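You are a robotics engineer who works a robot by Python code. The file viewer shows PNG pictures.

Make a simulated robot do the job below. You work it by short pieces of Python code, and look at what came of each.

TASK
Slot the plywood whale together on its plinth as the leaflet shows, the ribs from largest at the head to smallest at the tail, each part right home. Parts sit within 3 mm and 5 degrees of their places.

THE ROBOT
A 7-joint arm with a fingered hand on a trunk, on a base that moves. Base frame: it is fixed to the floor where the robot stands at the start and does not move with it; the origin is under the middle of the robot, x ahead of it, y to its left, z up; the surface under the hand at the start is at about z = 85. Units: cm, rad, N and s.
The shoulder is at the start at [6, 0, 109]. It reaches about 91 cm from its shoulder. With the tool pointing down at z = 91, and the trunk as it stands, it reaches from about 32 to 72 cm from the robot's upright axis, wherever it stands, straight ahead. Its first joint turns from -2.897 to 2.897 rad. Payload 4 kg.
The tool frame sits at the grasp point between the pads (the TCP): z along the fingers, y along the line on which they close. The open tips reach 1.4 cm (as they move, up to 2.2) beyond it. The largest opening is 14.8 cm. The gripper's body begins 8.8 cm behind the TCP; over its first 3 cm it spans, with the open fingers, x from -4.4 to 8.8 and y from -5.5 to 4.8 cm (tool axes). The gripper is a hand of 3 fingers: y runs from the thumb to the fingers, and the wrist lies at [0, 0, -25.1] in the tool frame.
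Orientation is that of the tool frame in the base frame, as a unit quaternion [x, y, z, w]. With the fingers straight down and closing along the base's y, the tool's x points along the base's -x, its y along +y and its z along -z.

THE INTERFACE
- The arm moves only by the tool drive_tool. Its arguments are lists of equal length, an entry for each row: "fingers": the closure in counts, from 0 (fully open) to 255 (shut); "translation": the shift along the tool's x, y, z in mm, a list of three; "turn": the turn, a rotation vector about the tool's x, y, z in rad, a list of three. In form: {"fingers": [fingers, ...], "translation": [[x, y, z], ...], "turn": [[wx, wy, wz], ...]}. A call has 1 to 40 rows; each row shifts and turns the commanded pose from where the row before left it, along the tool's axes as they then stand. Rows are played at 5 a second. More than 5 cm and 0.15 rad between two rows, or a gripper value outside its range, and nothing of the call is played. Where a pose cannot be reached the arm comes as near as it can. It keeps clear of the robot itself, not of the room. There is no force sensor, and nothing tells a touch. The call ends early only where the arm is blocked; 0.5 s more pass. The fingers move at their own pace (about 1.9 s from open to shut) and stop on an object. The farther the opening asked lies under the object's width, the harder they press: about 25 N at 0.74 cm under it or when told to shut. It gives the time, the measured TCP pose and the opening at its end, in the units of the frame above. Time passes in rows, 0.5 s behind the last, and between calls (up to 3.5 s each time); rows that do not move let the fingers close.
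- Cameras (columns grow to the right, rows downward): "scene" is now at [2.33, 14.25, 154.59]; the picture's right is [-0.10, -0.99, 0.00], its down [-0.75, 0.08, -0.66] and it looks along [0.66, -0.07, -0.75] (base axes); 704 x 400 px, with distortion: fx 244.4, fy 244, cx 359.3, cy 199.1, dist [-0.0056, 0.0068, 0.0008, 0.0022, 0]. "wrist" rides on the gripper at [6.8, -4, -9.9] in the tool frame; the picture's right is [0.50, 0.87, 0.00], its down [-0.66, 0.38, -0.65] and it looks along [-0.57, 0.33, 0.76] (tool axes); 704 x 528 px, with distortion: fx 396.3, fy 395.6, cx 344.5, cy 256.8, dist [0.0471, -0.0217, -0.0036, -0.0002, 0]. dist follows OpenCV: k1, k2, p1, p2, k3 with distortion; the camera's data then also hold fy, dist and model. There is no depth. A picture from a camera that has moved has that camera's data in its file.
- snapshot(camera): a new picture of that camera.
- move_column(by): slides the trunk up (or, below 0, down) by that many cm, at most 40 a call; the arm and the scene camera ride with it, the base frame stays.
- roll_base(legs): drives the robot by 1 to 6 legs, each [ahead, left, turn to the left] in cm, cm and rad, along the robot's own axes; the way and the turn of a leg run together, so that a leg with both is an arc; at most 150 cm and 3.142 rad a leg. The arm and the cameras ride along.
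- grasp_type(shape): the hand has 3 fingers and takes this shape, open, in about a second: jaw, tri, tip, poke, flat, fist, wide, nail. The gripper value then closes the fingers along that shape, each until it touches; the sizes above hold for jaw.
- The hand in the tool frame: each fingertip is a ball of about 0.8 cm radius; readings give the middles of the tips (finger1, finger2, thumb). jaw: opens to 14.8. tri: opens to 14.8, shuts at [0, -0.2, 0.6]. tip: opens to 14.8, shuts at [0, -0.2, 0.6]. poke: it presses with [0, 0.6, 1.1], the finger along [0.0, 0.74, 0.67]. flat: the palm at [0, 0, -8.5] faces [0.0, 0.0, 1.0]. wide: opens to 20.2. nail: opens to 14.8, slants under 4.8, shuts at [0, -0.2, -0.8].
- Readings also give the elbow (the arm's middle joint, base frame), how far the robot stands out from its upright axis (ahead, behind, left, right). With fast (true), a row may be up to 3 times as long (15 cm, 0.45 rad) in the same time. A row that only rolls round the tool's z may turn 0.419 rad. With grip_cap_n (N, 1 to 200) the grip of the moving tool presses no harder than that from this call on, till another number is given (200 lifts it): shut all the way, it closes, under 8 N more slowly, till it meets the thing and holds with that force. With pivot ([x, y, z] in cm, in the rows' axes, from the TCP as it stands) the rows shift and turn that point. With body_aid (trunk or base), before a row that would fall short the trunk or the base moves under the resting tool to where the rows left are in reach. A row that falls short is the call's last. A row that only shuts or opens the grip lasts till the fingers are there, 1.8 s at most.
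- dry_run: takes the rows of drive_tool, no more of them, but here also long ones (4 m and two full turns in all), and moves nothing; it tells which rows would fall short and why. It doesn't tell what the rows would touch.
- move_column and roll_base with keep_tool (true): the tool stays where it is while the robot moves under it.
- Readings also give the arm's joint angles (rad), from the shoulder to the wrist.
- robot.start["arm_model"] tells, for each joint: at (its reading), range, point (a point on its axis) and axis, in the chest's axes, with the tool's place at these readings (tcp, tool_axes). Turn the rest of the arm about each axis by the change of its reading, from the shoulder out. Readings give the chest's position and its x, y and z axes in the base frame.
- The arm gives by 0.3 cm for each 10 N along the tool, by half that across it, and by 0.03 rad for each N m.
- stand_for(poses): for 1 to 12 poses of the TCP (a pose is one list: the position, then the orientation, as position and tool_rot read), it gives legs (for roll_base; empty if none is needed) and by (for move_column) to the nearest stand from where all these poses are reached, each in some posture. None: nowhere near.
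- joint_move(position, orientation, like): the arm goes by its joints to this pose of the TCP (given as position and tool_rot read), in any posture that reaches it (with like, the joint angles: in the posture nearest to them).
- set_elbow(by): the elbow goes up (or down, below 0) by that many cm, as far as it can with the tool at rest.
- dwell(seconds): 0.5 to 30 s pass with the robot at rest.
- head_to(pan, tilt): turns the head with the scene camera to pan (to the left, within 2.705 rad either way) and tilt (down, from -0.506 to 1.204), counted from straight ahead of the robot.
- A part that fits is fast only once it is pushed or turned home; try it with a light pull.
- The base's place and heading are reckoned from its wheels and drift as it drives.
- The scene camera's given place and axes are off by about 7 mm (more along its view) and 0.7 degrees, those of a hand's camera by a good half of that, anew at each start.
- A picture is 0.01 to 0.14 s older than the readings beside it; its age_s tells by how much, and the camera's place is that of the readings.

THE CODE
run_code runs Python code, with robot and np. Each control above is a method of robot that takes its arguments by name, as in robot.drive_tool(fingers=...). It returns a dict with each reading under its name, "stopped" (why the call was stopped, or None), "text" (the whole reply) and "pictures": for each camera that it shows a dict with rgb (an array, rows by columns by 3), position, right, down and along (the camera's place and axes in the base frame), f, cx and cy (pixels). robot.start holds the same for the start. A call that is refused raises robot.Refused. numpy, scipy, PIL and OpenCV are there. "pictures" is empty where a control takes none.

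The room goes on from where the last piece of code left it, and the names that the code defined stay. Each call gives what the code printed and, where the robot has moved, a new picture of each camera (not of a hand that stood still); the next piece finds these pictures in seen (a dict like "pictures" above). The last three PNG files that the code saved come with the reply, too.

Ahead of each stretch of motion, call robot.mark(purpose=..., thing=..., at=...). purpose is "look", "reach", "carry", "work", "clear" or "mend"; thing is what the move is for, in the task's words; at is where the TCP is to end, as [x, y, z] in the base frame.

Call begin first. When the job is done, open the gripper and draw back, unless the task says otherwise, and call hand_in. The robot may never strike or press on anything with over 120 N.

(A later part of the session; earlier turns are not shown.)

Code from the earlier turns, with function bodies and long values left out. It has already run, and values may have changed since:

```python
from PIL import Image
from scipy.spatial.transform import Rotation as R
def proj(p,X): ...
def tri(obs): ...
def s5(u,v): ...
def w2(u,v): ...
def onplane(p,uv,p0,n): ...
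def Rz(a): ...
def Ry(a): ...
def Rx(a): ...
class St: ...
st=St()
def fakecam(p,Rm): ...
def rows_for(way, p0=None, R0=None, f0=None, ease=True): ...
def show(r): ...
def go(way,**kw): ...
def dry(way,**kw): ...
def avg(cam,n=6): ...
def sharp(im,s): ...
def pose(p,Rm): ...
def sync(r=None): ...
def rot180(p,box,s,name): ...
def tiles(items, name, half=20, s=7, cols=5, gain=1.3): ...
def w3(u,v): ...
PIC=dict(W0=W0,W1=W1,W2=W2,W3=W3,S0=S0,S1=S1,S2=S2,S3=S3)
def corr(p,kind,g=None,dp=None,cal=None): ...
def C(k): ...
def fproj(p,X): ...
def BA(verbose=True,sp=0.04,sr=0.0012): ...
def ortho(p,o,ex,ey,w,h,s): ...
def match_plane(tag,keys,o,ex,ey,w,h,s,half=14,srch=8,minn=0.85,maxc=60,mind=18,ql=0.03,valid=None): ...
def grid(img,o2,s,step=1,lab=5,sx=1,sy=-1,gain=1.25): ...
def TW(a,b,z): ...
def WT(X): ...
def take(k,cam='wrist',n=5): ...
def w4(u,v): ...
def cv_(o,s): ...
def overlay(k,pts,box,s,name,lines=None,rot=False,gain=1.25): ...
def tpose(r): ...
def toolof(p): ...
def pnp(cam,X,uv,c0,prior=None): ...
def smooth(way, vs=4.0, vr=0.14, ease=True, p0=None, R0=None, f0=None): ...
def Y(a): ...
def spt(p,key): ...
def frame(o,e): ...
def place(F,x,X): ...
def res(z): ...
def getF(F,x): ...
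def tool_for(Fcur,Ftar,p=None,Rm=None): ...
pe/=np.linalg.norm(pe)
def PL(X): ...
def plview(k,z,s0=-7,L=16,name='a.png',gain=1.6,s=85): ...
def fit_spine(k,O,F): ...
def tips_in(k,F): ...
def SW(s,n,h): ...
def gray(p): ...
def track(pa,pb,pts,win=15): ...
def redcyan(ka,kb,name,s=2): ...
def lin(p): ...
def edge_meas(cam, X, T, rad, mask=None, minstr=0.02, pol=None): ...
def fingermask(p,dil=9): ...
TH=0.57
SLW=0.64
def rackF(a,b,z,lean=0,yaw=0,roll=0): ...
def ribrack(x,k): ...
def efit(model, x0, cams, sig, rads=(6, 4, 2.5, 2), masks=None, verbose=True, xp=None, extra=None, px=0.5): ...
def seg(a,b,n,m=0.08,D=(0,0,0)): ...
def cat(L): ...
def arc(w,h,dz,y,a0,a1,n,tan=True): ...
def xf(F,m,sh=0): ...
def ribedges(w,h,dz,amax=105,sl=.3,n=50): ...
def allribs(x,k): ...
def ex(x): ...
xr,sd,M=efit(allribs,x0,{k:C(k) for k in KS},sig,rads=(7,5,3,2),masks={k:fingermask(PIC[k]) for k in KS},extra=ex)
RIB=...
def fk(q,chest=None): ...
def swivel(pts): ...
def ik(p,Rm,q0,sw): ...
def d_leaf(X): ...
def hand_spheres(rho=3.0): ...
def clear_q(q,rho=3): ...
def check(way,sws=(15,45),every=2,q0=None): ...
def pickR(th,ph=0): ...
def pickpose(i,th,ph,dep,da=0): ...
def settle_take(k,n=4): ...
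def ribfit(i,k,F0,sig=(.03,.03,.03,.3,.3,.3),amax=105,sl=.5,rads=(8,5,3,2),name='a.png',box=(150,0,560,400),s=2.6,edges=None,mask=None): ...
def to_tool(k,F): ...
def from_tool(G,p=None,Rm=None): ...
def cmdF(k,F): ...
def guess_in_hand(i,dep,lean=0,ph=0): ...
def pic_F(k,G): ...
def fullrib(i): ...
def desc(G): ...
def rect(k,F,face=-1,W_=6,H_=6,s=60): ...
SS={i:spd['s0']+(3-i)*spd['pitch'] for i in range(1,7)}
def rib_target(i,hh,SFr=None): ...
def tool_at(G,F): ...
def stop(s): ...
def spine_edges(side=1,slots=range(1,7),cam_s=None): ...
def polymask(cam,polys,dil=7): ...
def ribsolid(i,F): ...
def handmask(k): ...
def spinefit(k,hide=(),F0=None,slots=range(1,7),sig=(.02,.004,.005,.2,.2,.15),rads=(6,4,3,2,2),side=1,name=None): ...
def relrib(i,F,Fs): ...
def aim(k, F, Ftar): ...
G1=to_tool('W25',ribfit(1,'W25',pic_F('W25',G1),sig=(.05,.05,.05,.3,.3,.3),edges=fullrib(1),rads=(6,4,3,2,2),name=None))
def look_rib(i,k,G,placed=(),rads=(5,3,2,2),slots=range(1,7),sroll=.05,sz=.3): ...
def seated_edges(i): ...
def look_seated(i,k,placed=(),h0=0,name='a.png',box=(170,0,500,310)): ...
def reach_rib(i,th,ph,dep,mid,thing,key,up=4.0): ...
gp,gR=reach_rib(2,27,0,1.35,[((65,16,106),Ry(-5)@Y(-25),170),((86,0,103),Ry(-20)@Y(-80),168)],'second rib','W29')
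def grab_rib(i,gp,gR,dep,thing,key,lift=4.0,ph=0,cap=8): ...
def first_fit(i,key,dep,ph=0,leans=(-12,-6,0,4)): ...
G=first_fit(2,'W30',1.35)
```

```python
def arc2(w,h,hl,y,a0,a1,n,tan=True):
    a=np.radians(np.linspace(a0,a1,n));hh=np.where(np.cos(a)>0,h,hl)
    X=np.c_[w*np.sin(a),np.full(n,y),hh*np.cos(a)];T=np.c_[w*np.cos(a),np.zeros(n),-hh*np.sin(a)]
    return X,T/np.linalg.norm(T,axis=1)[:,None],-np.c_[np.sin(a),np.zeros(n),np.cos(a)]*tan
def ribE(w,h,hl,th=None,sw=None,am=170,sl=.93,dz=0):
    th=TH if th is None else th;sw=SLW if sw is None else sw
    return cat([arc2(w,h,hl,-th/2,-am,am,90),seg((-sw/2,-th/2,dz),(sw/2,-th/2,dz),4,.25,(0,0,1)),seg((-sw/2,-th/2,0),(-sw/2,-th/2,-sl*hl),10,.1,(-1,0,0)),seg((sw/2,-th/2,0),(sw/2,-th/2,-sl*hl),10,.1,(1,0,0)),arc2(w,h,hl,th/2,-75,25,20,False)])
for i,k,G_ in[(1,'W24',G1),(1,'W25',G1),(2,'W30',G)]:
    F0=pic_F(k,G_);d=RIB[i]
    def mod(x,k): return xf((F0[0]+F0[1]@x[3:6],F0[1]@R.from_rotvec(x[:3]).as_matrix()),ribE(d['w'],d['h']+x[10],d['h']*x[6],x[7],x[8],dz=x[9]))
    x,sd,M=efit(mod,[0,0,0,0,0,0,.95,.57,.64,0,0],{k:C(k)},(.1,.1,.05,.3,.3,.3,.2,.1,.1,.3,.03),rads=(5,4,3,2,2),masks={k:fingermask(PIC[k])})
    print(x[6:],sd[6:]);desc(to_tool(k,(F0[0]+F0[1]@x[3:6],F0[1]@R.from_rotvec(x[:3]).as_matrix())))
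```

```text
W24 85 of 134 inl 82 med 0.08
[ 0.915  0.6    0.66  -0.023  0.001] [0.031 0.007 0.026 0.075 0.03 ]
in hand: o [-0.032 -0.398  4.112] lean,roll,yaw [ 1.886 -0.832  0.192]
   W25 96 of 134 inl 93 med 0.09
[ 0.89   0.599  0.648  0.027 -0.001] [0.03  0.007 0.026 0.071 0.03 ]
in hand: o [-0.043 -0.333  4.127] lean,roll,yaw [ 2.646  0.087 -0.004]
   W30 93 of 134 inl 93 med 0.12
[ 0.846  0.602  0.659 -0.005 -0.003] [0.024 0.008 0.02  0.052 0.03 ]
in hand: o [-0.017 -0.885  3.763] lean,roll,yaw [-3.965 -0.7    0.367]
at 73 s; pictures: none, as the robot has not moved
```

```python
TH=0.6;SLW=0.66;KL=0.87
def fullrib(i):
    d=RIB[i];return ribE(d['w'],d['h'],KL*d['h'],am=180-np.degrees(np.arcsin(min(.9,0.6/d['w']))),sl=.9)
def ribedges(w,h,dz,amax=105,sl=.3,n=50):
    return cat([arc2(w,h,KL*h,-TH/2,-amax,amax,n),seg((-SLW/2,-TH/2,0),(SLW/2,-TH/2,0),4,.25,(0,0,1)),seg((-SLW/2,-TH/2,0),(-SLW/2,-TH/2,-sl*h),5,.2,(-1,0,0)),seg((SLW/2,-TH/2,0),(SLW/2,-TH/2,-sl*h),5,.2,(1,0,0)),arc2(w,h,KL*h,TH/2,-25,25,8,False)])
def ribsolid(i,F):
    d=RIB[i];X=np.vstack([arc2(d['w'],d['h'],KL*d['h'],y,0,360,40)[0] for y in(-TH/2,TH/2)]);return F[0]+X@F[1].T
def seated_edges(i):
    d=RIB[i];w,h=d['w'],d['h'];a=np.degrees(np.arcsin(.55/w))
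    return cat([arc2(w,h,KL*h,-TH/2,-145,-a,40),arc2(w,h,KL*h,TH/2,-80,-a,25,False),arc2(w,h,KL*h,-TH/2,a,50,10,False),arc2(w,h,KL*h,TH/2,a,45,12,False)])
def relrib(i,F,Fs):
    T=rib_target(i,0,Fs);o=T[1].T@(F[0]-T[0]);Rr=T[1].T@F[1];bot=o+Rr@[0,0,-KL*RIB[i]['h']]
    print('rib rel slot (x across, y along, up): centre',o,'mouth',bot,'lean,roll,yaw',R.from_matrix(Rr).as_euler('xyz',degrees=True));return o
KS=['W3','W4','W5','W7','W22','W29'];VIS={'W3':[1,2,3,4,5,6],'W4':[1,2,3,6],'W5':[1,5,6],'W7':[1,6],'W22':[1,3,4,6],'W29':[2,4]}
x0=np.r_[xr[:38],np.zeros(18)];sig=np.r_[[.4,.5,.5,.3,.3,.001]*6,1,1,[.08]*18]
def ex(x):
    a=x[0:36:6];b=x[1:36:6];bot=x[2:36:6]-KL*x[4:36:6];ar=a+np.radians(x[36])*b-np.array([0,1,0,1,0,1])*(7.5+x[37])
    return np.r_[(ar-ar.mean())/0.04,(bot-bot.mean())/0.06]
xr2,sd,M=efit(allribs,x0,{k:C(k) for k in KS},sig,rads=(7,5,3,2),masks={k:fingermask(PIC[k]) for k in KS},extra=ex)
print(xr2[:36].reshape(6,6),xr2[36:38],xr2[38:].reshape(-1,3))
for i in range(1,7): RIB[i]=dict(zip('abzwh',xr2[6*i-6:6*i-1]))
F,Fs=look_seated(1,'W28',name='b.png')
G=first_fit(2,'W30',1.35,leans=(-4,))
```

```text
W3 388 of 432 inl 373 med 0.13
   W4 177 of 288 inl 173 med 0.13
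   W5 102 of 216 inl 102 med 0.12
   W7 100 of 144 inl 96 med 0.13
   W22 258 of 288 inl 252 med 0.15
   W29 124 of 144 inl 123 med 0.14
[[ 10.862 -21.145  91.144   4.256   5.352   0.034]
 [ 18.267  -6.116  90.554   3.756   4.715   0.03 ]
 [ 10.934 -33.115  90.019   3.21    4.009  -0.056]
 [ 18.38  -25.09   89.417   2.708   3.384  -0.004]
 [ 10.792  -9.161  88.83    2.184   2.733   0.014]
 [ 18.348 -16.095  88.215   1.663   2.108  -0.08 ]] [ 0.308 -0.002] [[ 0.052 -0.009  0.118]
 [ 0.086 -0.012  0.1  ]
 [-0.009 -0.079  0.036]
 [ 0.013  0.023 -0.031]
 [-0.019  0.074 -0.047]
 [-0.138  0.005 -0.177]]
   W28 103 of 216 inl 103 med 0.17
spine drot [ 0.359 -0.343  0.017] +- [0.108 0.121 0.075] dpos [-0.058 -0.035 -0.071] +- [0.008 0.009 0.02 ]
   W28 77 of 87 inl 77 med 0.09
rib 1 drot [-0.313 -0.038  0.038] +- [0.077 0.283 0.147] dpos [-0.063 -0.028  0.074] +- [0.01  0.013 0.037]
rib rel slot (x across, y along, up): centre [-0.063 -0.028  0.074] mouth [-0.06  -0.053 -4.582] lean,roll,yaw [-0.313 -0.038  0.038]
   W30 96 of 134 inl 96 med 0.14
rib 2 drot [ 0.004 -0.031  0.004] +- [0.065 0.317 0.091] dpos [-0.    -0.     0.001] +- [0.01  0.007 0.022]
in hand: o [-0.049 -0.867  3.813] lean,roll,yaw [-3.765 -1.347  0.402]
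at 73 s; pictures: b.png, a.png
```

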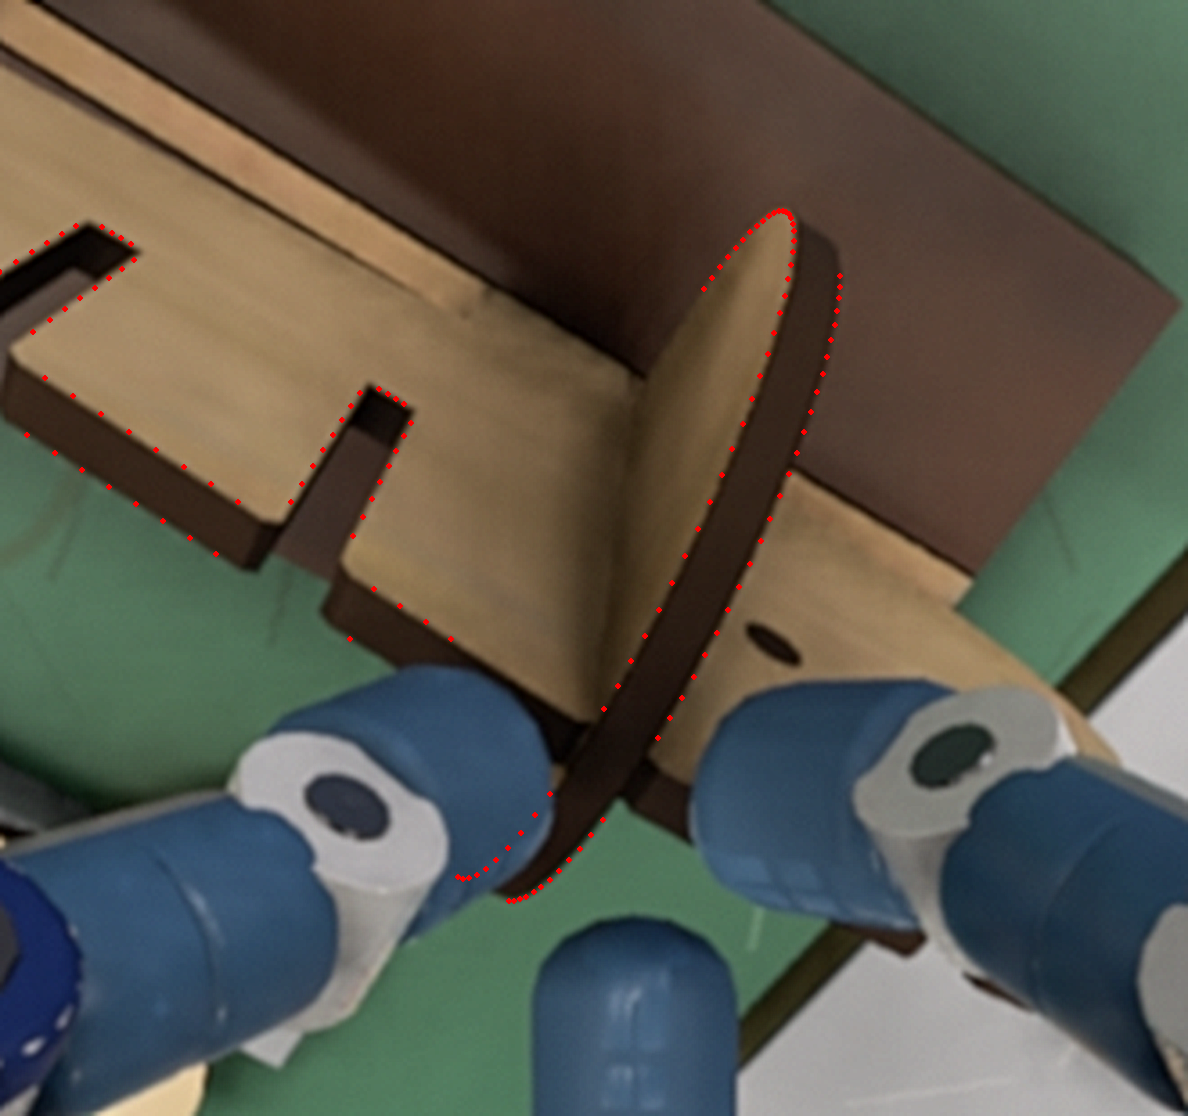

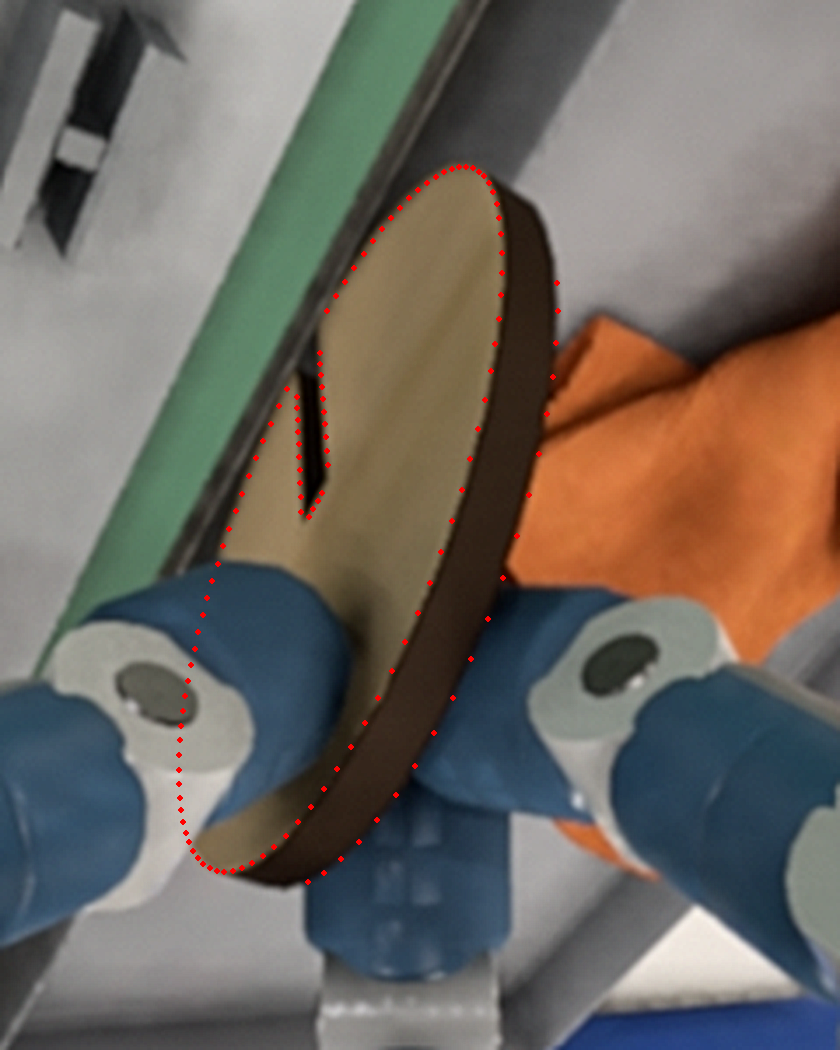

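```python
KL=0.86
SF=frame([51.35,13.1,95.0],pe)
def carry_rib(i,G,mid,thing,key):
    hh=stop(SS[i])+KL*RIB[i]['h']+0.9
    hp,hR=tool_at(G,rib_target(i,hh))
    way=smooth(mid+[(hp+[6,-0.5,1.3],Rz(-9)@hR,255),(hp,hR,255)],vs=3.8,vr=0.125)
    check(way);dr=dry(way);assert 'every row is in reach' in dr['text']
    robot.mark(purpose='carry',thing=thing,at=hp.tolist())
    r=go(way);settle_take(key)
    return look_rib(i,key,G,placed=range(1,i),rads=(7,5,3,2,2),slots=range(max(1,i-1),7))
F,Fs,G=carry_rib(2,G,[((89,-2,103),Ry(-20)@Y(-85),255),((74,9,108.5),Ry(-6)@Y(-45),255)],'second rib','W31')
```

```text
sw 15 arm clr 12.5 hand clr 14.5 ikerr 0.00 maxreach 63.3 q [-1.396  0.32  -0.85   1.892  0.356  1.044 -1.146]
sw 45 arm clr 12.8 hand clr 14.5 ikerr 0.00 maxreach 63.3 q [-1.733  0.706 -1.47   1.892  0.814  1.285 -1.536]
16 rows: every row is in reach
fingertips at the last pose, as now bent (base frame): [[50.8, 17.5, 107.9], [52.0, 17.5, 107.9], [51.5, 15.8, 107.9]]
t 77.1 stopped None pos [51.61, 17.46, 108.64] err [0.104 0.265 0.163] roterr deg [ 0.235 -0.057  0.162] open 0.62
  q [-1.271, 0.286, -0.691, 1.885, 0.295, 1.031, -1.093] elbow [26.6, 0.91, 146.55] base [14.51, -10.31, 0.002] chest [14.44, -10.05, 115.24] tips [[0.73, 0.28, 0.61], [-0.5, 0.4, 0.64], [-0.01, -1.4, 0.48]]
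   W31 96 of 134 inl 96 med 0.11
rib 2 drot [ 0.62   1.108 -0.08 ] +- [0.065 0.322 0.086] dpos [ 0.003  0.066 -0.024] +- [0.01  0.006 0.021]
   W31 99 of 216 inl 99 med 0.11
spine drot [ 0.279 -0.12  -0.138] +- [0.133 0.151 0.08 ] dpos [-0.119  0.094 -0.011] +- [0.006 0.009 0.032]
rib rel slot (x across, y along, up): centre [0.014 0.328 9.649] mouth [-0.051  0.376  5.595] lean,roll,yaw [0.693 0.929 0.169]
in hand: o [-0.053 -0.802  3.842] lean,roll,yaw [-3.143 -0.245  0.256]
at 77 s; pictures: scene, wrist, a.png
```

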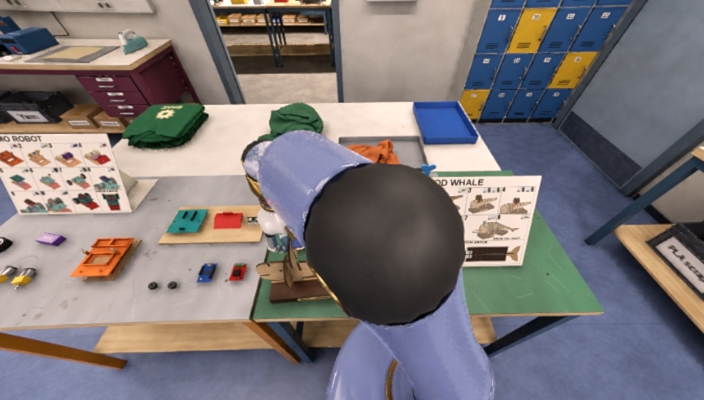

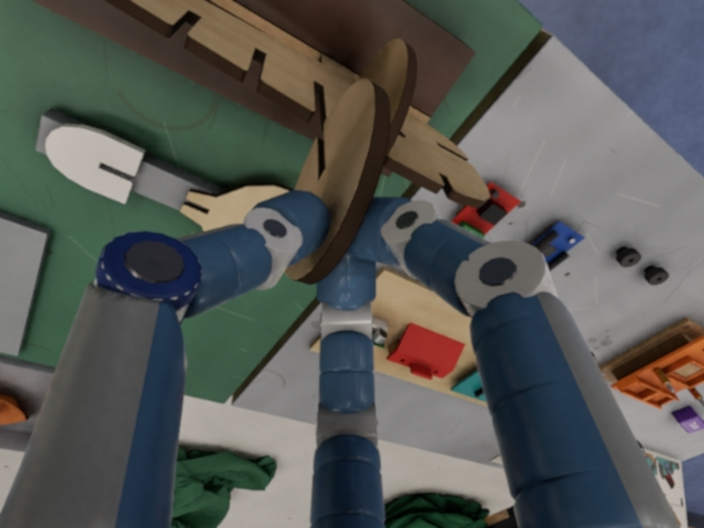

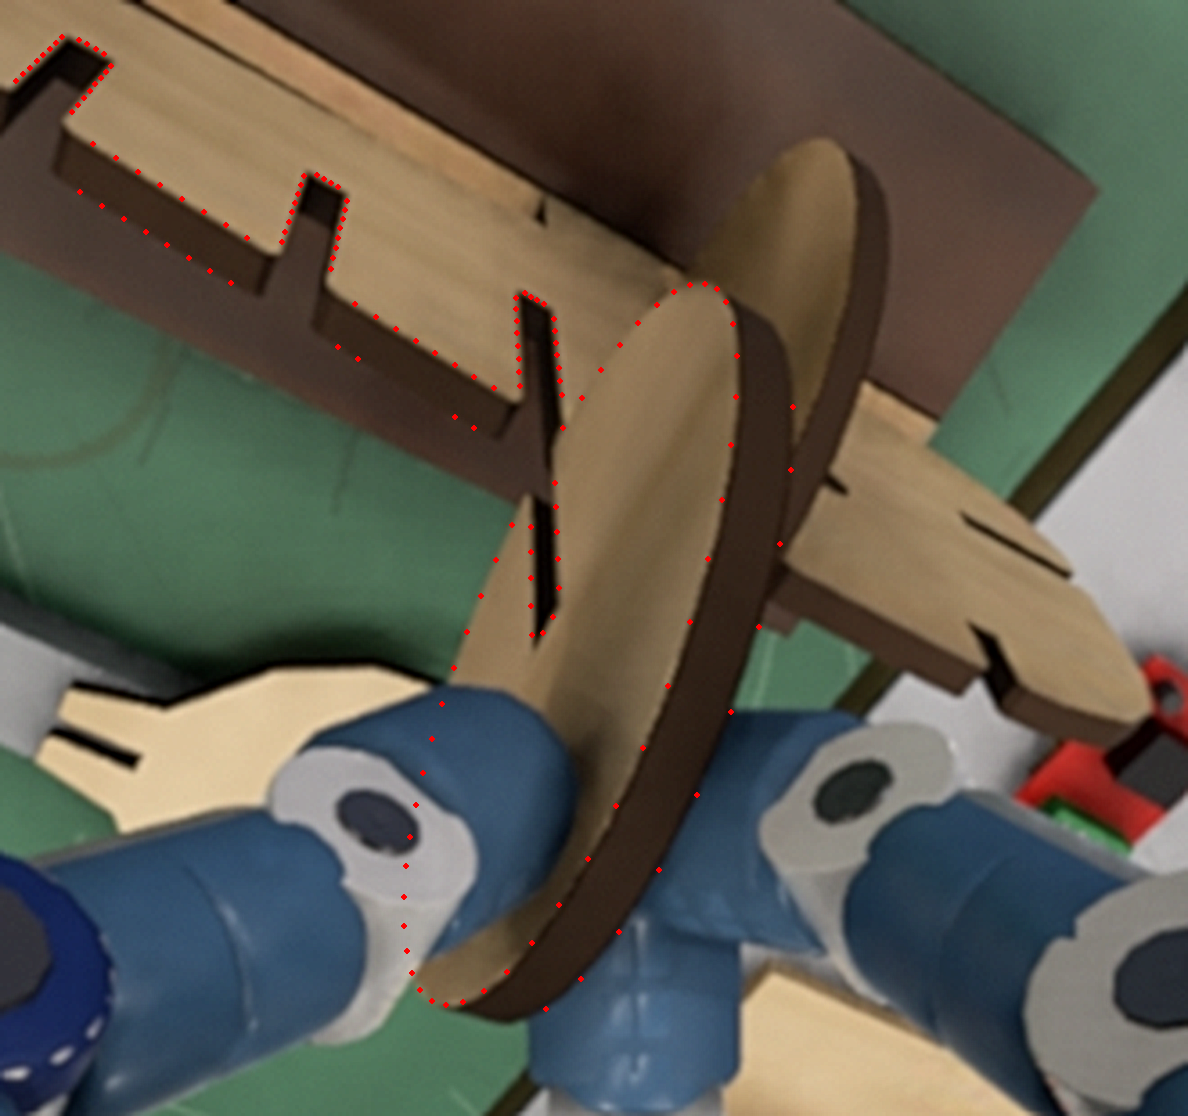

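```python
def lower1(i,key,F,Fs,G,thing,key2):
    top=stop(SS[i])
    pa,Ra=aim(key,F,rib_target(i,top+KL*RIB[i]['h']+0.35,Fs));pb,Rb=aim(key,F,rib_target(i,top+0.45,Fs))
    robot.mark(purpose='carry',thing=thing,at=pb.tolist())
    r=go([(pa,Ra,255,0.4),(pb,Rb,255,0.9)]);settle_take(key2)
    return look_rib(i,key2,G,placed=range(1,i),sroll=.004,sz=.03,slots=range(max(1,i-1),7))
F,Fs,G=lower1(2,'W31',F,Fs,G,'second rib','W32')
```

```text
t 78.7 stopped None pos [51.31, 16.76, 103.91] err [-0.097 -0.151 -0.021] roterr deg [0.255 0.173 0.423] open 0.62
  q [-1.239, 0.342, -0.654, 1.97, 0.333, 0.899, -1.134] elbow [26.93, 2.62, 146.18] base [14.51, -10.31, 0.002] chest [14.45, -10.05, 115.24] tips [[0.73, 0.28, 0.61], [-0.5, 0.4, 0.64], [-0.01, -1.4, 0.48]]
   W32 76 of 134 inl 75 med 0.16
rib 2 drot [ 0.19  -0.022 -0.024] +- [0.064 0.214 0.086] dpos [0.002 0.007 0.01 ] +- [0.008 0.006 0.016]
   W32 92 of 216 inl 92 med 0.15
spine drot [ 0.197 -0.203 -0.286] +- [0.152 0.143 0.084] dpos [-0.157  0.14  -0.071] +- [0.006 0.012 0.027]
rib rel slot (x across, y along, up): centre [-0.106 -0.204  5.151] mouth [-0.13  -0.196  1.096] lean,roll,yaw [0.112 0.345 0.356]
in hand: o [-0.055 -0.794  3.832] lean,roll,yaw [-2.952 -0.269  0.232]
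at 79 s; pictures: scene, wrist, a.png
```

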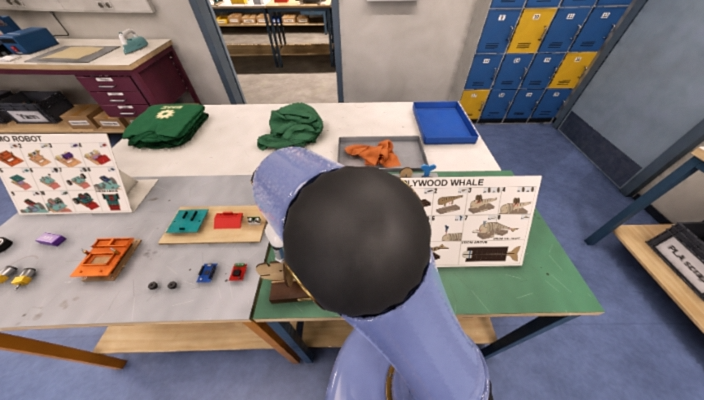

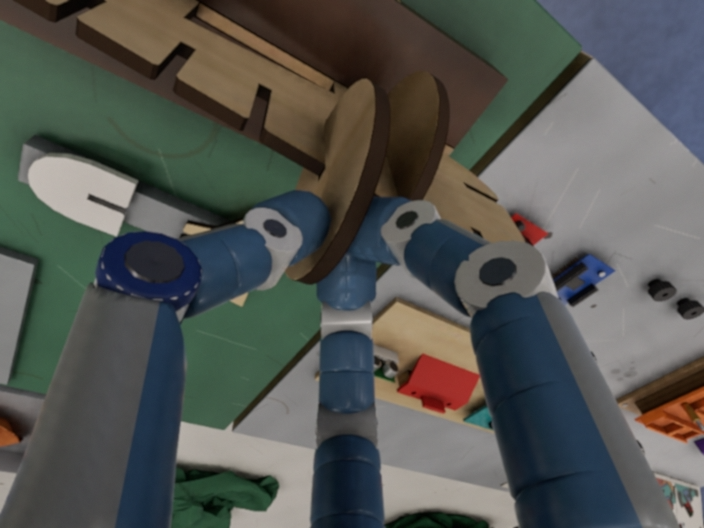

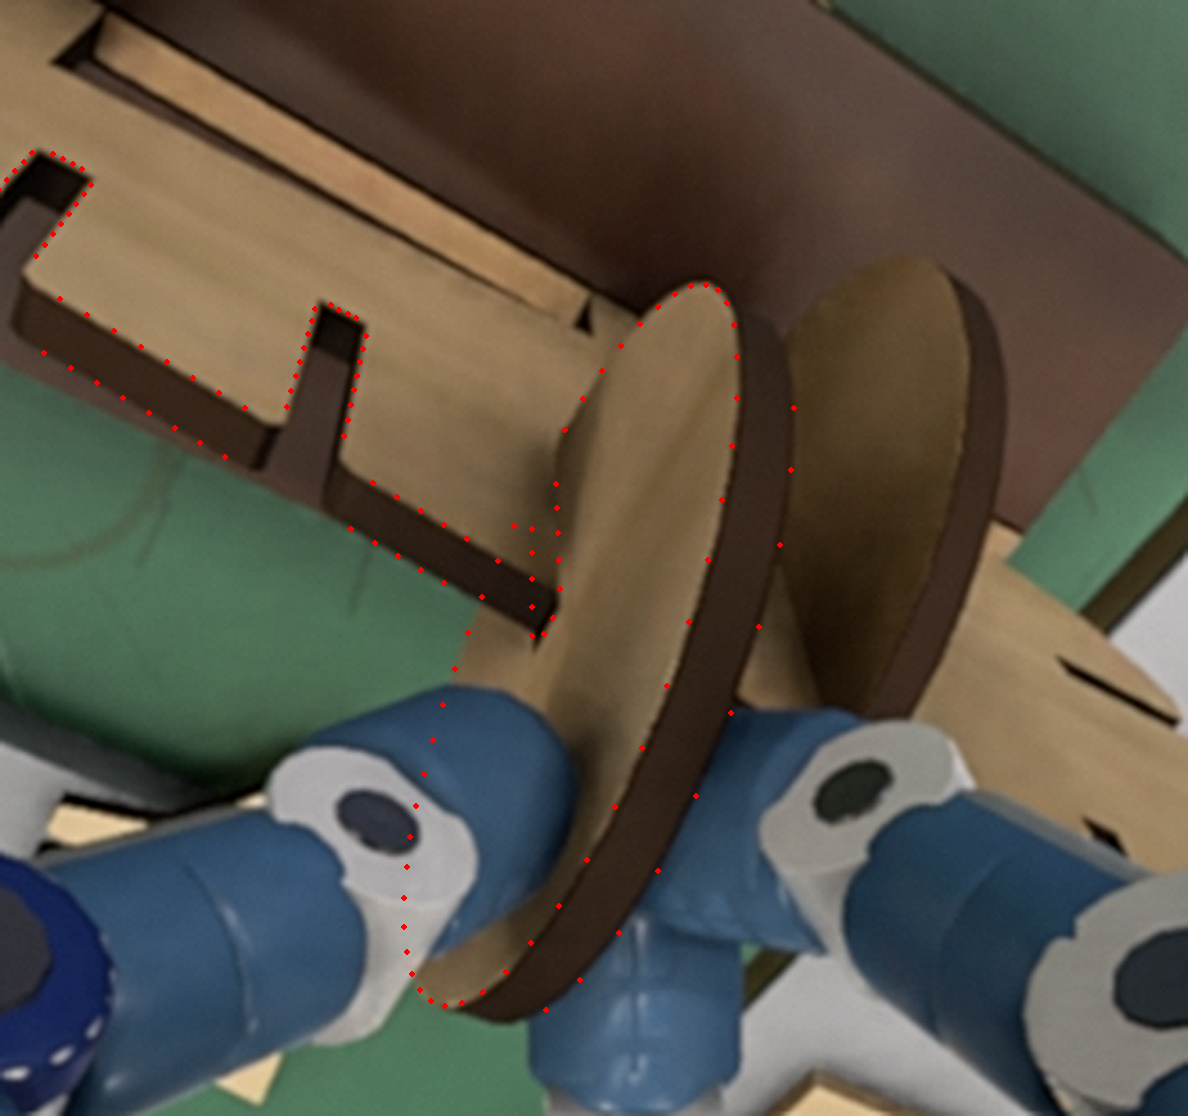

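```python
def engage(i,key,F,Fs,G,thing,key2,gain=0.75,depth=1.0):
    top=stop(SS[i])
    pb,Rb=aim(key,F,rib_target(i,top+0.25,Fs));pc,Rc_=aim(key,F,rib_target(i,top-depth,Fs))
    c=(pb-st.p)*[1,1,0]*(1-gain);pb=pb-c;pc=pc-c;print(pb-st.p)
    robot.mark(purpose='work',thing=thing,at=pc.tolist())
    r=go([(pb,Rb,255,0.3),(pc,Rc_,255,0.25)]);settle_take(key2)
    return look_rib(i,key2,G,placed=range(1,i),sroll=.01,sz=.1,slots=range(max(1,i-1),7))
F,Fs,G=engage(2,'W32',F,Fs,G,'second rib','W33')
```

```text
[ 0.071  0.156 -0.242]
t 80.2 stopped None pos [51.48, 17.09, 102.49] err [-0.002  0.023  0.051] roterr deg [0.368 0.067 0.309] open 0.62
  q [-1.229, 0.368, -0.637, 1.99, 0.354, 0.85, -1.141] elbow [27.72, 3.38, 145.68] base [14.51, -10.31, 0.002] chest [14.44, -10.06, 115.24] tips [[0.71, 0.31, 0.44], [-0.5, 0.4, 0.64], [-0.01, -1.4, 0.48]]
   W33 73 of 134 inl 72 med 0.16
rib 2 drot [0.923 0.657 0.086] +- [0.087 0.388 0.115] dpos [-0.053  0.056  0.012] +- [0.01  0.007 0.023]
   W33 96 of 216 inl 96 med 0.17
spine drot [ 0.315 -0.231 -0.223] +- [0.14  0.131 0.083] dpos [-0.159 -0.016 -0.014] +- [0.006 0.012 0.023]
rib rel slot (x across, y along, up): centre [-0.082 -0.002  3.605] mouth [-0.1    0.067 -0.45 ] lean,roll,yaw [ 0.969  0.263 -0.062]
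in hand: o [-0.002 -0.738  3.823] lean,roll,yaw [-2.029  0.392  0.29 ]
at 80 s; pictures: scene, wrist, a.png
```

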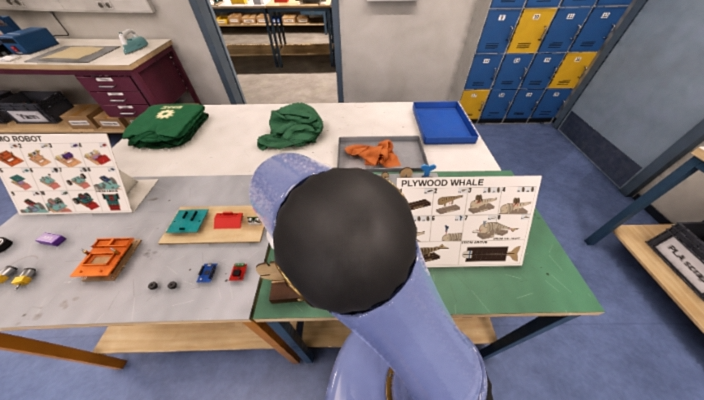

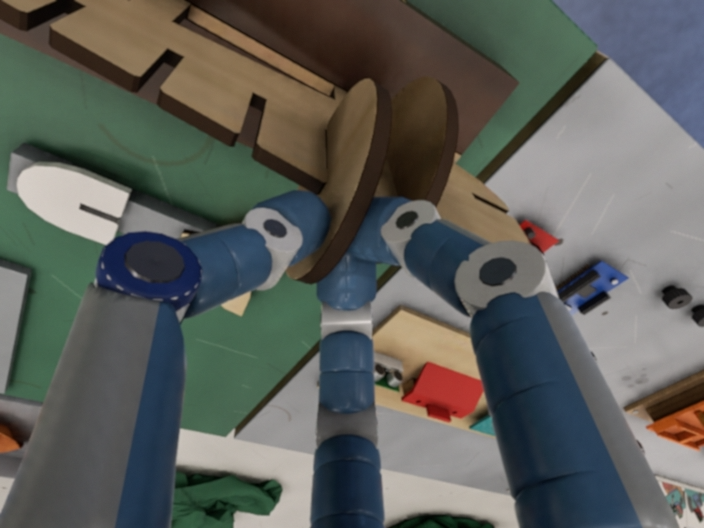

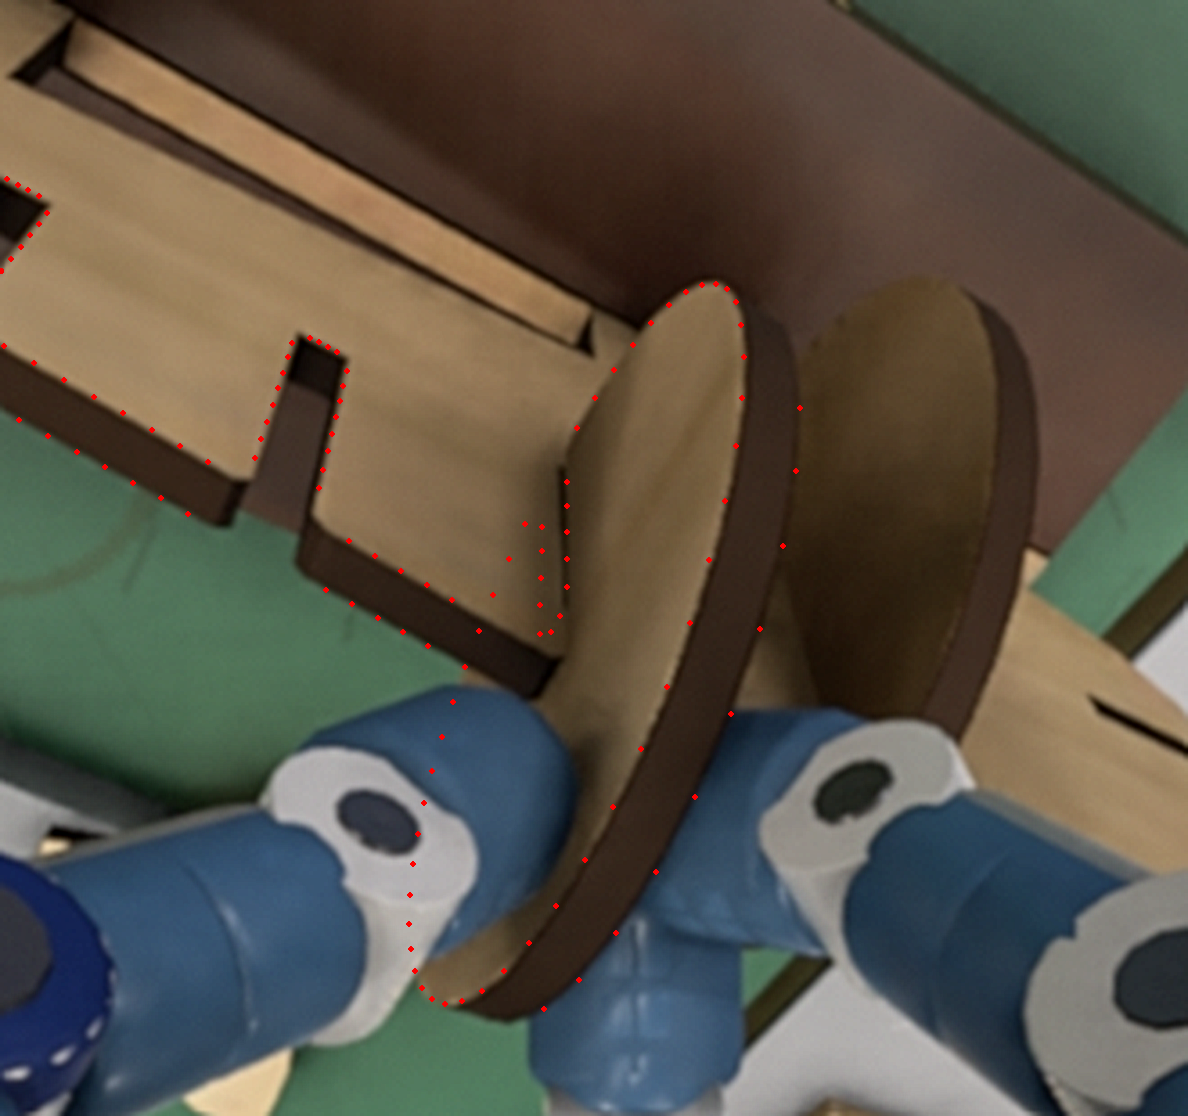

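```python
def release_h(i,G,tips=None):
    tips=np.array(st.last['fingertips'] if tips is None else tips);T=(tips-G[0])@G[1]
    need=[stop(SS[i]+t[1])+np.sqrt(max(0.85**2-max(abs(t[0])-0.3,0)**2,0))+0.15-t[2] for t in T];return max(need)
def finish(i,key,F,Fs,G,thing,key2):
    hh=release_h(i,G);pc,Rc_=aim(key,F,rib_target(i,hh,Fs));pc=pc-(pc-st.p)*[1,1,0]*0.4;print('release at',hh,pc-st.p)
    robot.mark(purpose='work',thing=thing,at=pc.tolist())
    r=go([(pc,Rc_,255,0.4),(pc,Rc_,236,1),(pc,Rc_,226,1)]);settle_take(key2)
    return look_seated(i,key2,placed=range(1,i))
F,Fs=finish(2,'W33',F,Fs,G,'second rib','W34')
```

```text
release at 2.6014768373836916 [ 0.037  0.039 -1.013]
t 82.1 stopped None pos [51.5, 17.13, 101.5] err [-0.019  0.024  0.074] roterr deg [-0.039 -0.016  0.12 ] open 1.66
  q [-1.236, 0.396, -0.634, 1.988, 0.346, 0.836, -1.124] elbow [27.58, 4.12, 145.33] base [14.51, -10.31, 0.002] chest [14.44, -10.07, 115.24] tips [[1.32, 0.74, 0.6], [-1.29, 0.73, 0.58], [0.0, -1.69, 0.65]]
   W34 95 of 216 inl 95 med 0.19
spine drot [ 0.214 -0.274 -0.142] +- [0.134 0.127 0.087] dpos [-0.147  0.058 -0.019] +- [0.006 0.012 0.021]
   W34 66 of 87 inl 62 med 0.10
rib 2 drot [-0.372  0.03   1.124] +- [0.098 0.284 0.243] dpos [-0.048  0.01   0.036] +- [0.016 0.027 0.08 ]
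rib rel slot (x across, y along, up): centre [-0.048  0.01   0.036] mouth [-0.05  -0.016 -4.019] lean,roll,yaw [-0.371  0.034  1.124]
at 82 s; pictures: scene, wrist, a.png
```

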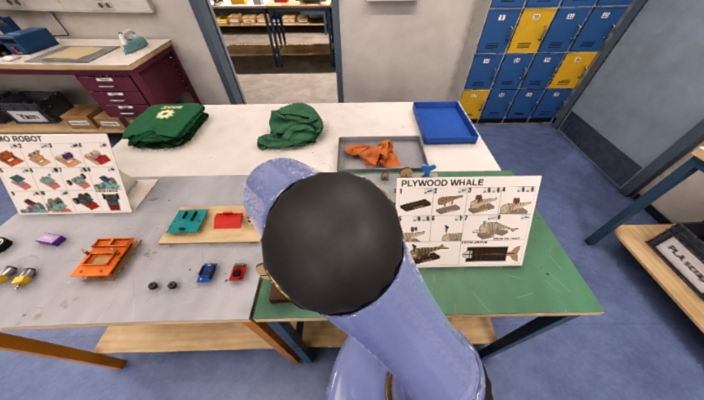

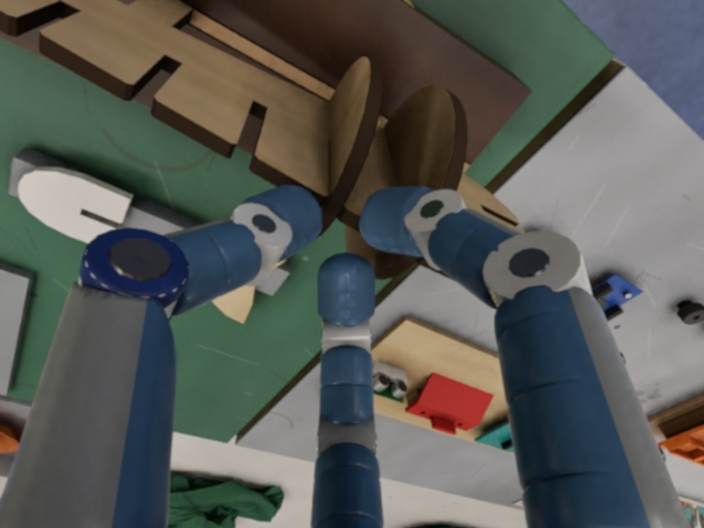

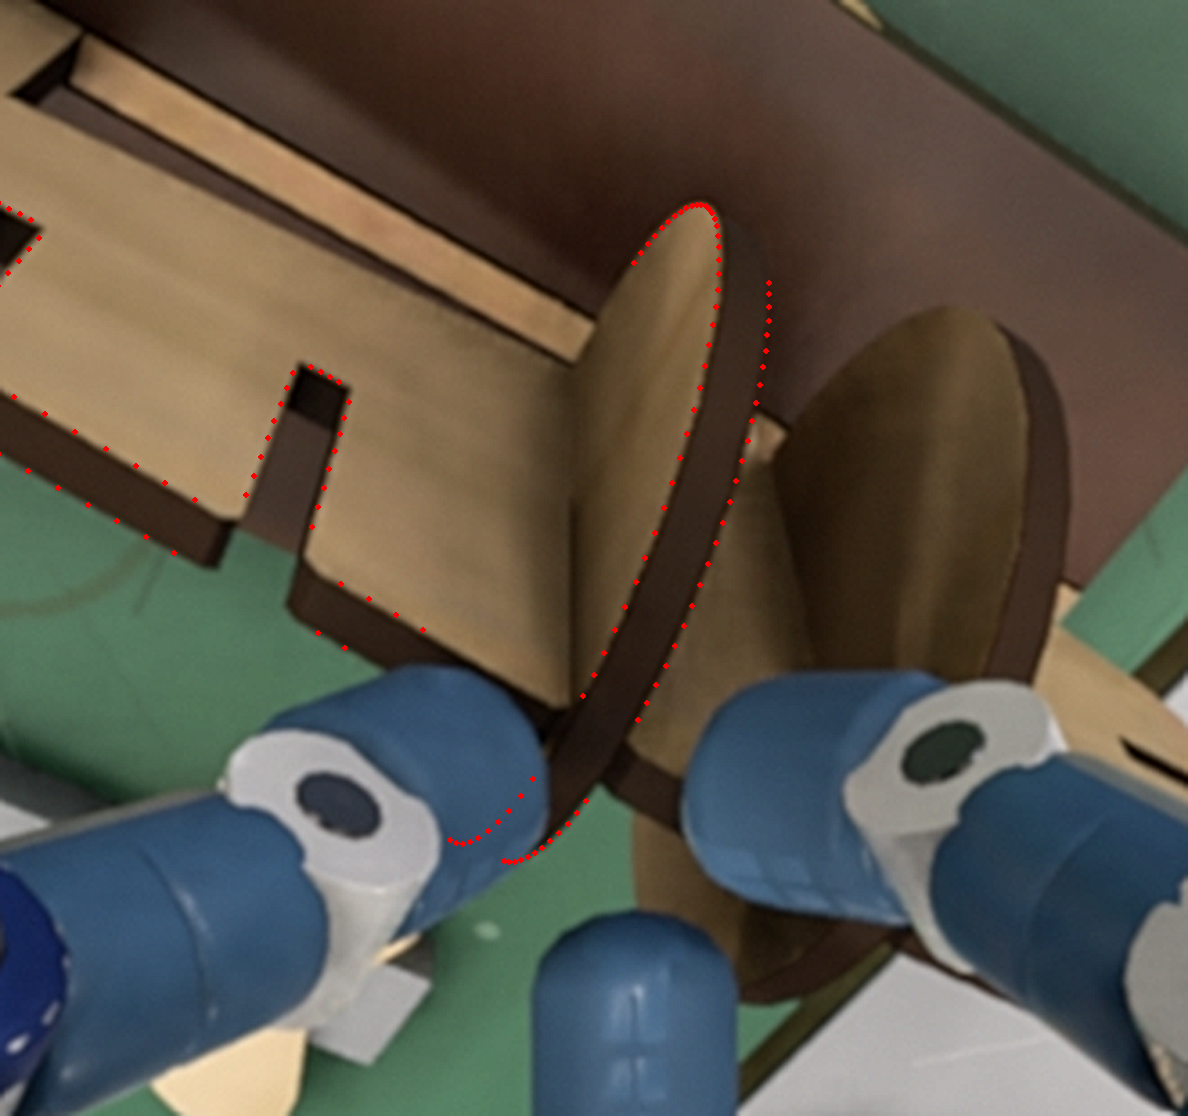

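```python
gp,gR=reach_rib(3,14,0,1.2,[((66,12,106),Ry(-3)@Y(-28),170),((82,-6,105),Ry(-10)@Y(-75),168),((85.5,-24,101.5),Ry(-14)@Y(-93),168)],'third rib','W35')
```

```text
sw 15 arm clr 9.3 hand clr 7.9 ikerr 0.00 maxreach 63.6 q [ 0.242  1.089 -0.296  0.807  0.374  1.049 -0.409]
sw 45 arm clr 8.2 hand clr 7.9 ikerr 0.00 maxreach 63.6 q [ 0.058  1.198 -0.857  0.807  0.937  1.175 -0.593]
19 rows: every row is in reach
fingertips at the last pose, as now bent (base frame): [[86.8, -31.4, 96.9], [86.7, -34.0, 96.9], [84.4, -32.4, 96.3]]
t 86.4 stopped None pos [85.85, -32.62, 97.31] err [ 0.08   0.02  -0.076] roterr deg [ 0.103  0.097 -0.007] open 4.99
  q [0.08, 1.182, -0.794, 0.794, 0.873, 1.164, -0.572] elbow [52.06, -14.91, 125.45] base [14.51, -10.31, 0.002] chest [14.46, -10.07, 115.05] tips [[2.79, 1.7, 0.67], [-2.92, 1.64, 0.56], [-0.1, -3.35, 0.63]]
   W35 60 of 72 inl 59 med 0.10
rib 3 drot [0.188 0.15  0.074] +- [0.157 0.268 0.17 ] dpos [ 0.061 -0.256  0.071] +- [0.021 0.019 0.039]
offset [-0.209 -0.072 -0.017] swivel 41.53237626642138 clear (np.float64(8.35657956343388), np.float64(10.541766804544864))
sw 41.53237626642138 arm clr 5.4 hand clr 9.9 ikerr 0.00 maxreach 63.1 q [ 0.067  1.222 -0.783  0.853  0.907  1.085 -0.613]
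at 86 s; pictures: scene, wrist, a.png
```

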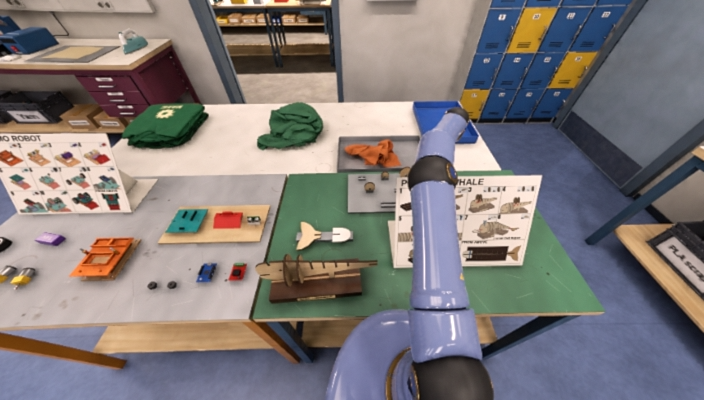

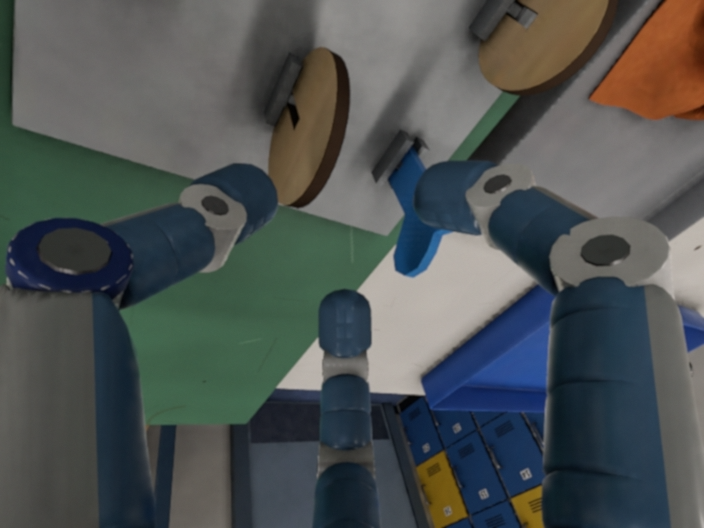

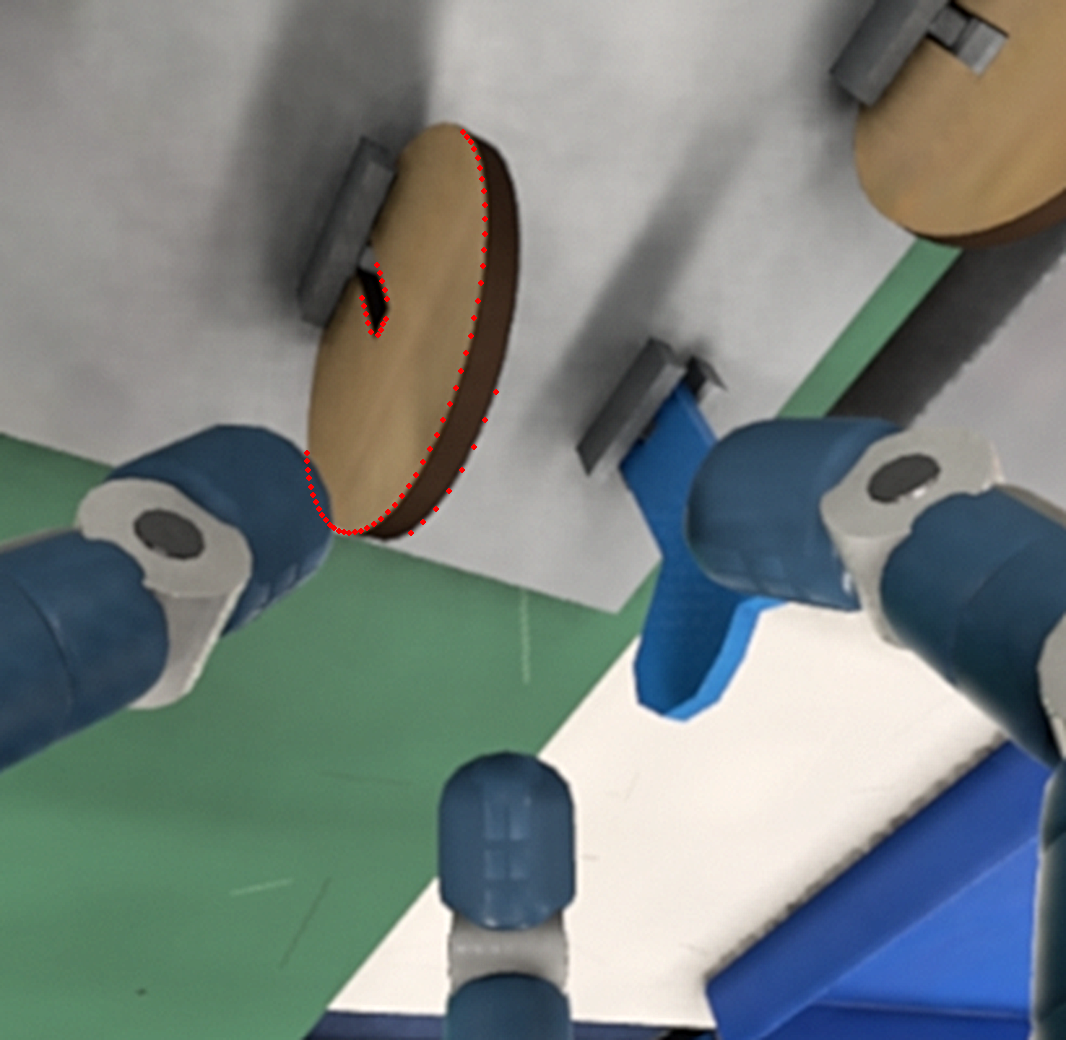

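```python
grab_rib(3,gp,gR,1.2,'third rib','W36')
G=first_fit(3,'W36',1.2,leans=(-6,0,4))
```

```text
t 89.1 stopped None pos [85.65, -32.72, 93.35] err [ 0.089 -0.008 -0.027] roterr deg [0.093 0.088 0.07 ] open 0.64
  q [0.077, 1.218, -0.763, 0.845, 0.885, 1.084, -0.604] elbow [52.34, -15.61, 124.3] base [14.51, -10.31, 0.002] chest [14.45, -10.07, 115.05] tips [[0.57, 0.36, 0.57], [-0.57, 0.36, 0.53], [0.05, -1.26, 0.58]]
t 90.7 stopped None pos [85.72, -32.9, 97.39] err [ 0.159 -0.188  0.013] roterr deg [0.009 0.011 0.06 ] open 0.58
  q [0.082, 1.169, -0.773, 0.812, 0.853, 1.15, -0.574] elbow [52.17, -15.35, 125.62] base [14.51, -10.31, 0.002] chest [14.46, -10.07, 115.05] tips [[0.57, 0.36, 0.57], [-0.56, 0.38, 0.6], [0.05, -1.26, 0.58]]
   W36 71 of 134 inl 71 med 0.13
rib 3 drot [ 0.028 -0.021  0.004] +- [0.105 0.481 0.161] dpos [-0.004 -0.002  0.008] +- [0.026 0.013 0.036]
in hand: o [ 0.108 -0.717  3.255] lean,roll,yaw [-3.153  1.113  0.358]
at 91 s; pictures: scene, wrist, b.png, a.png
```

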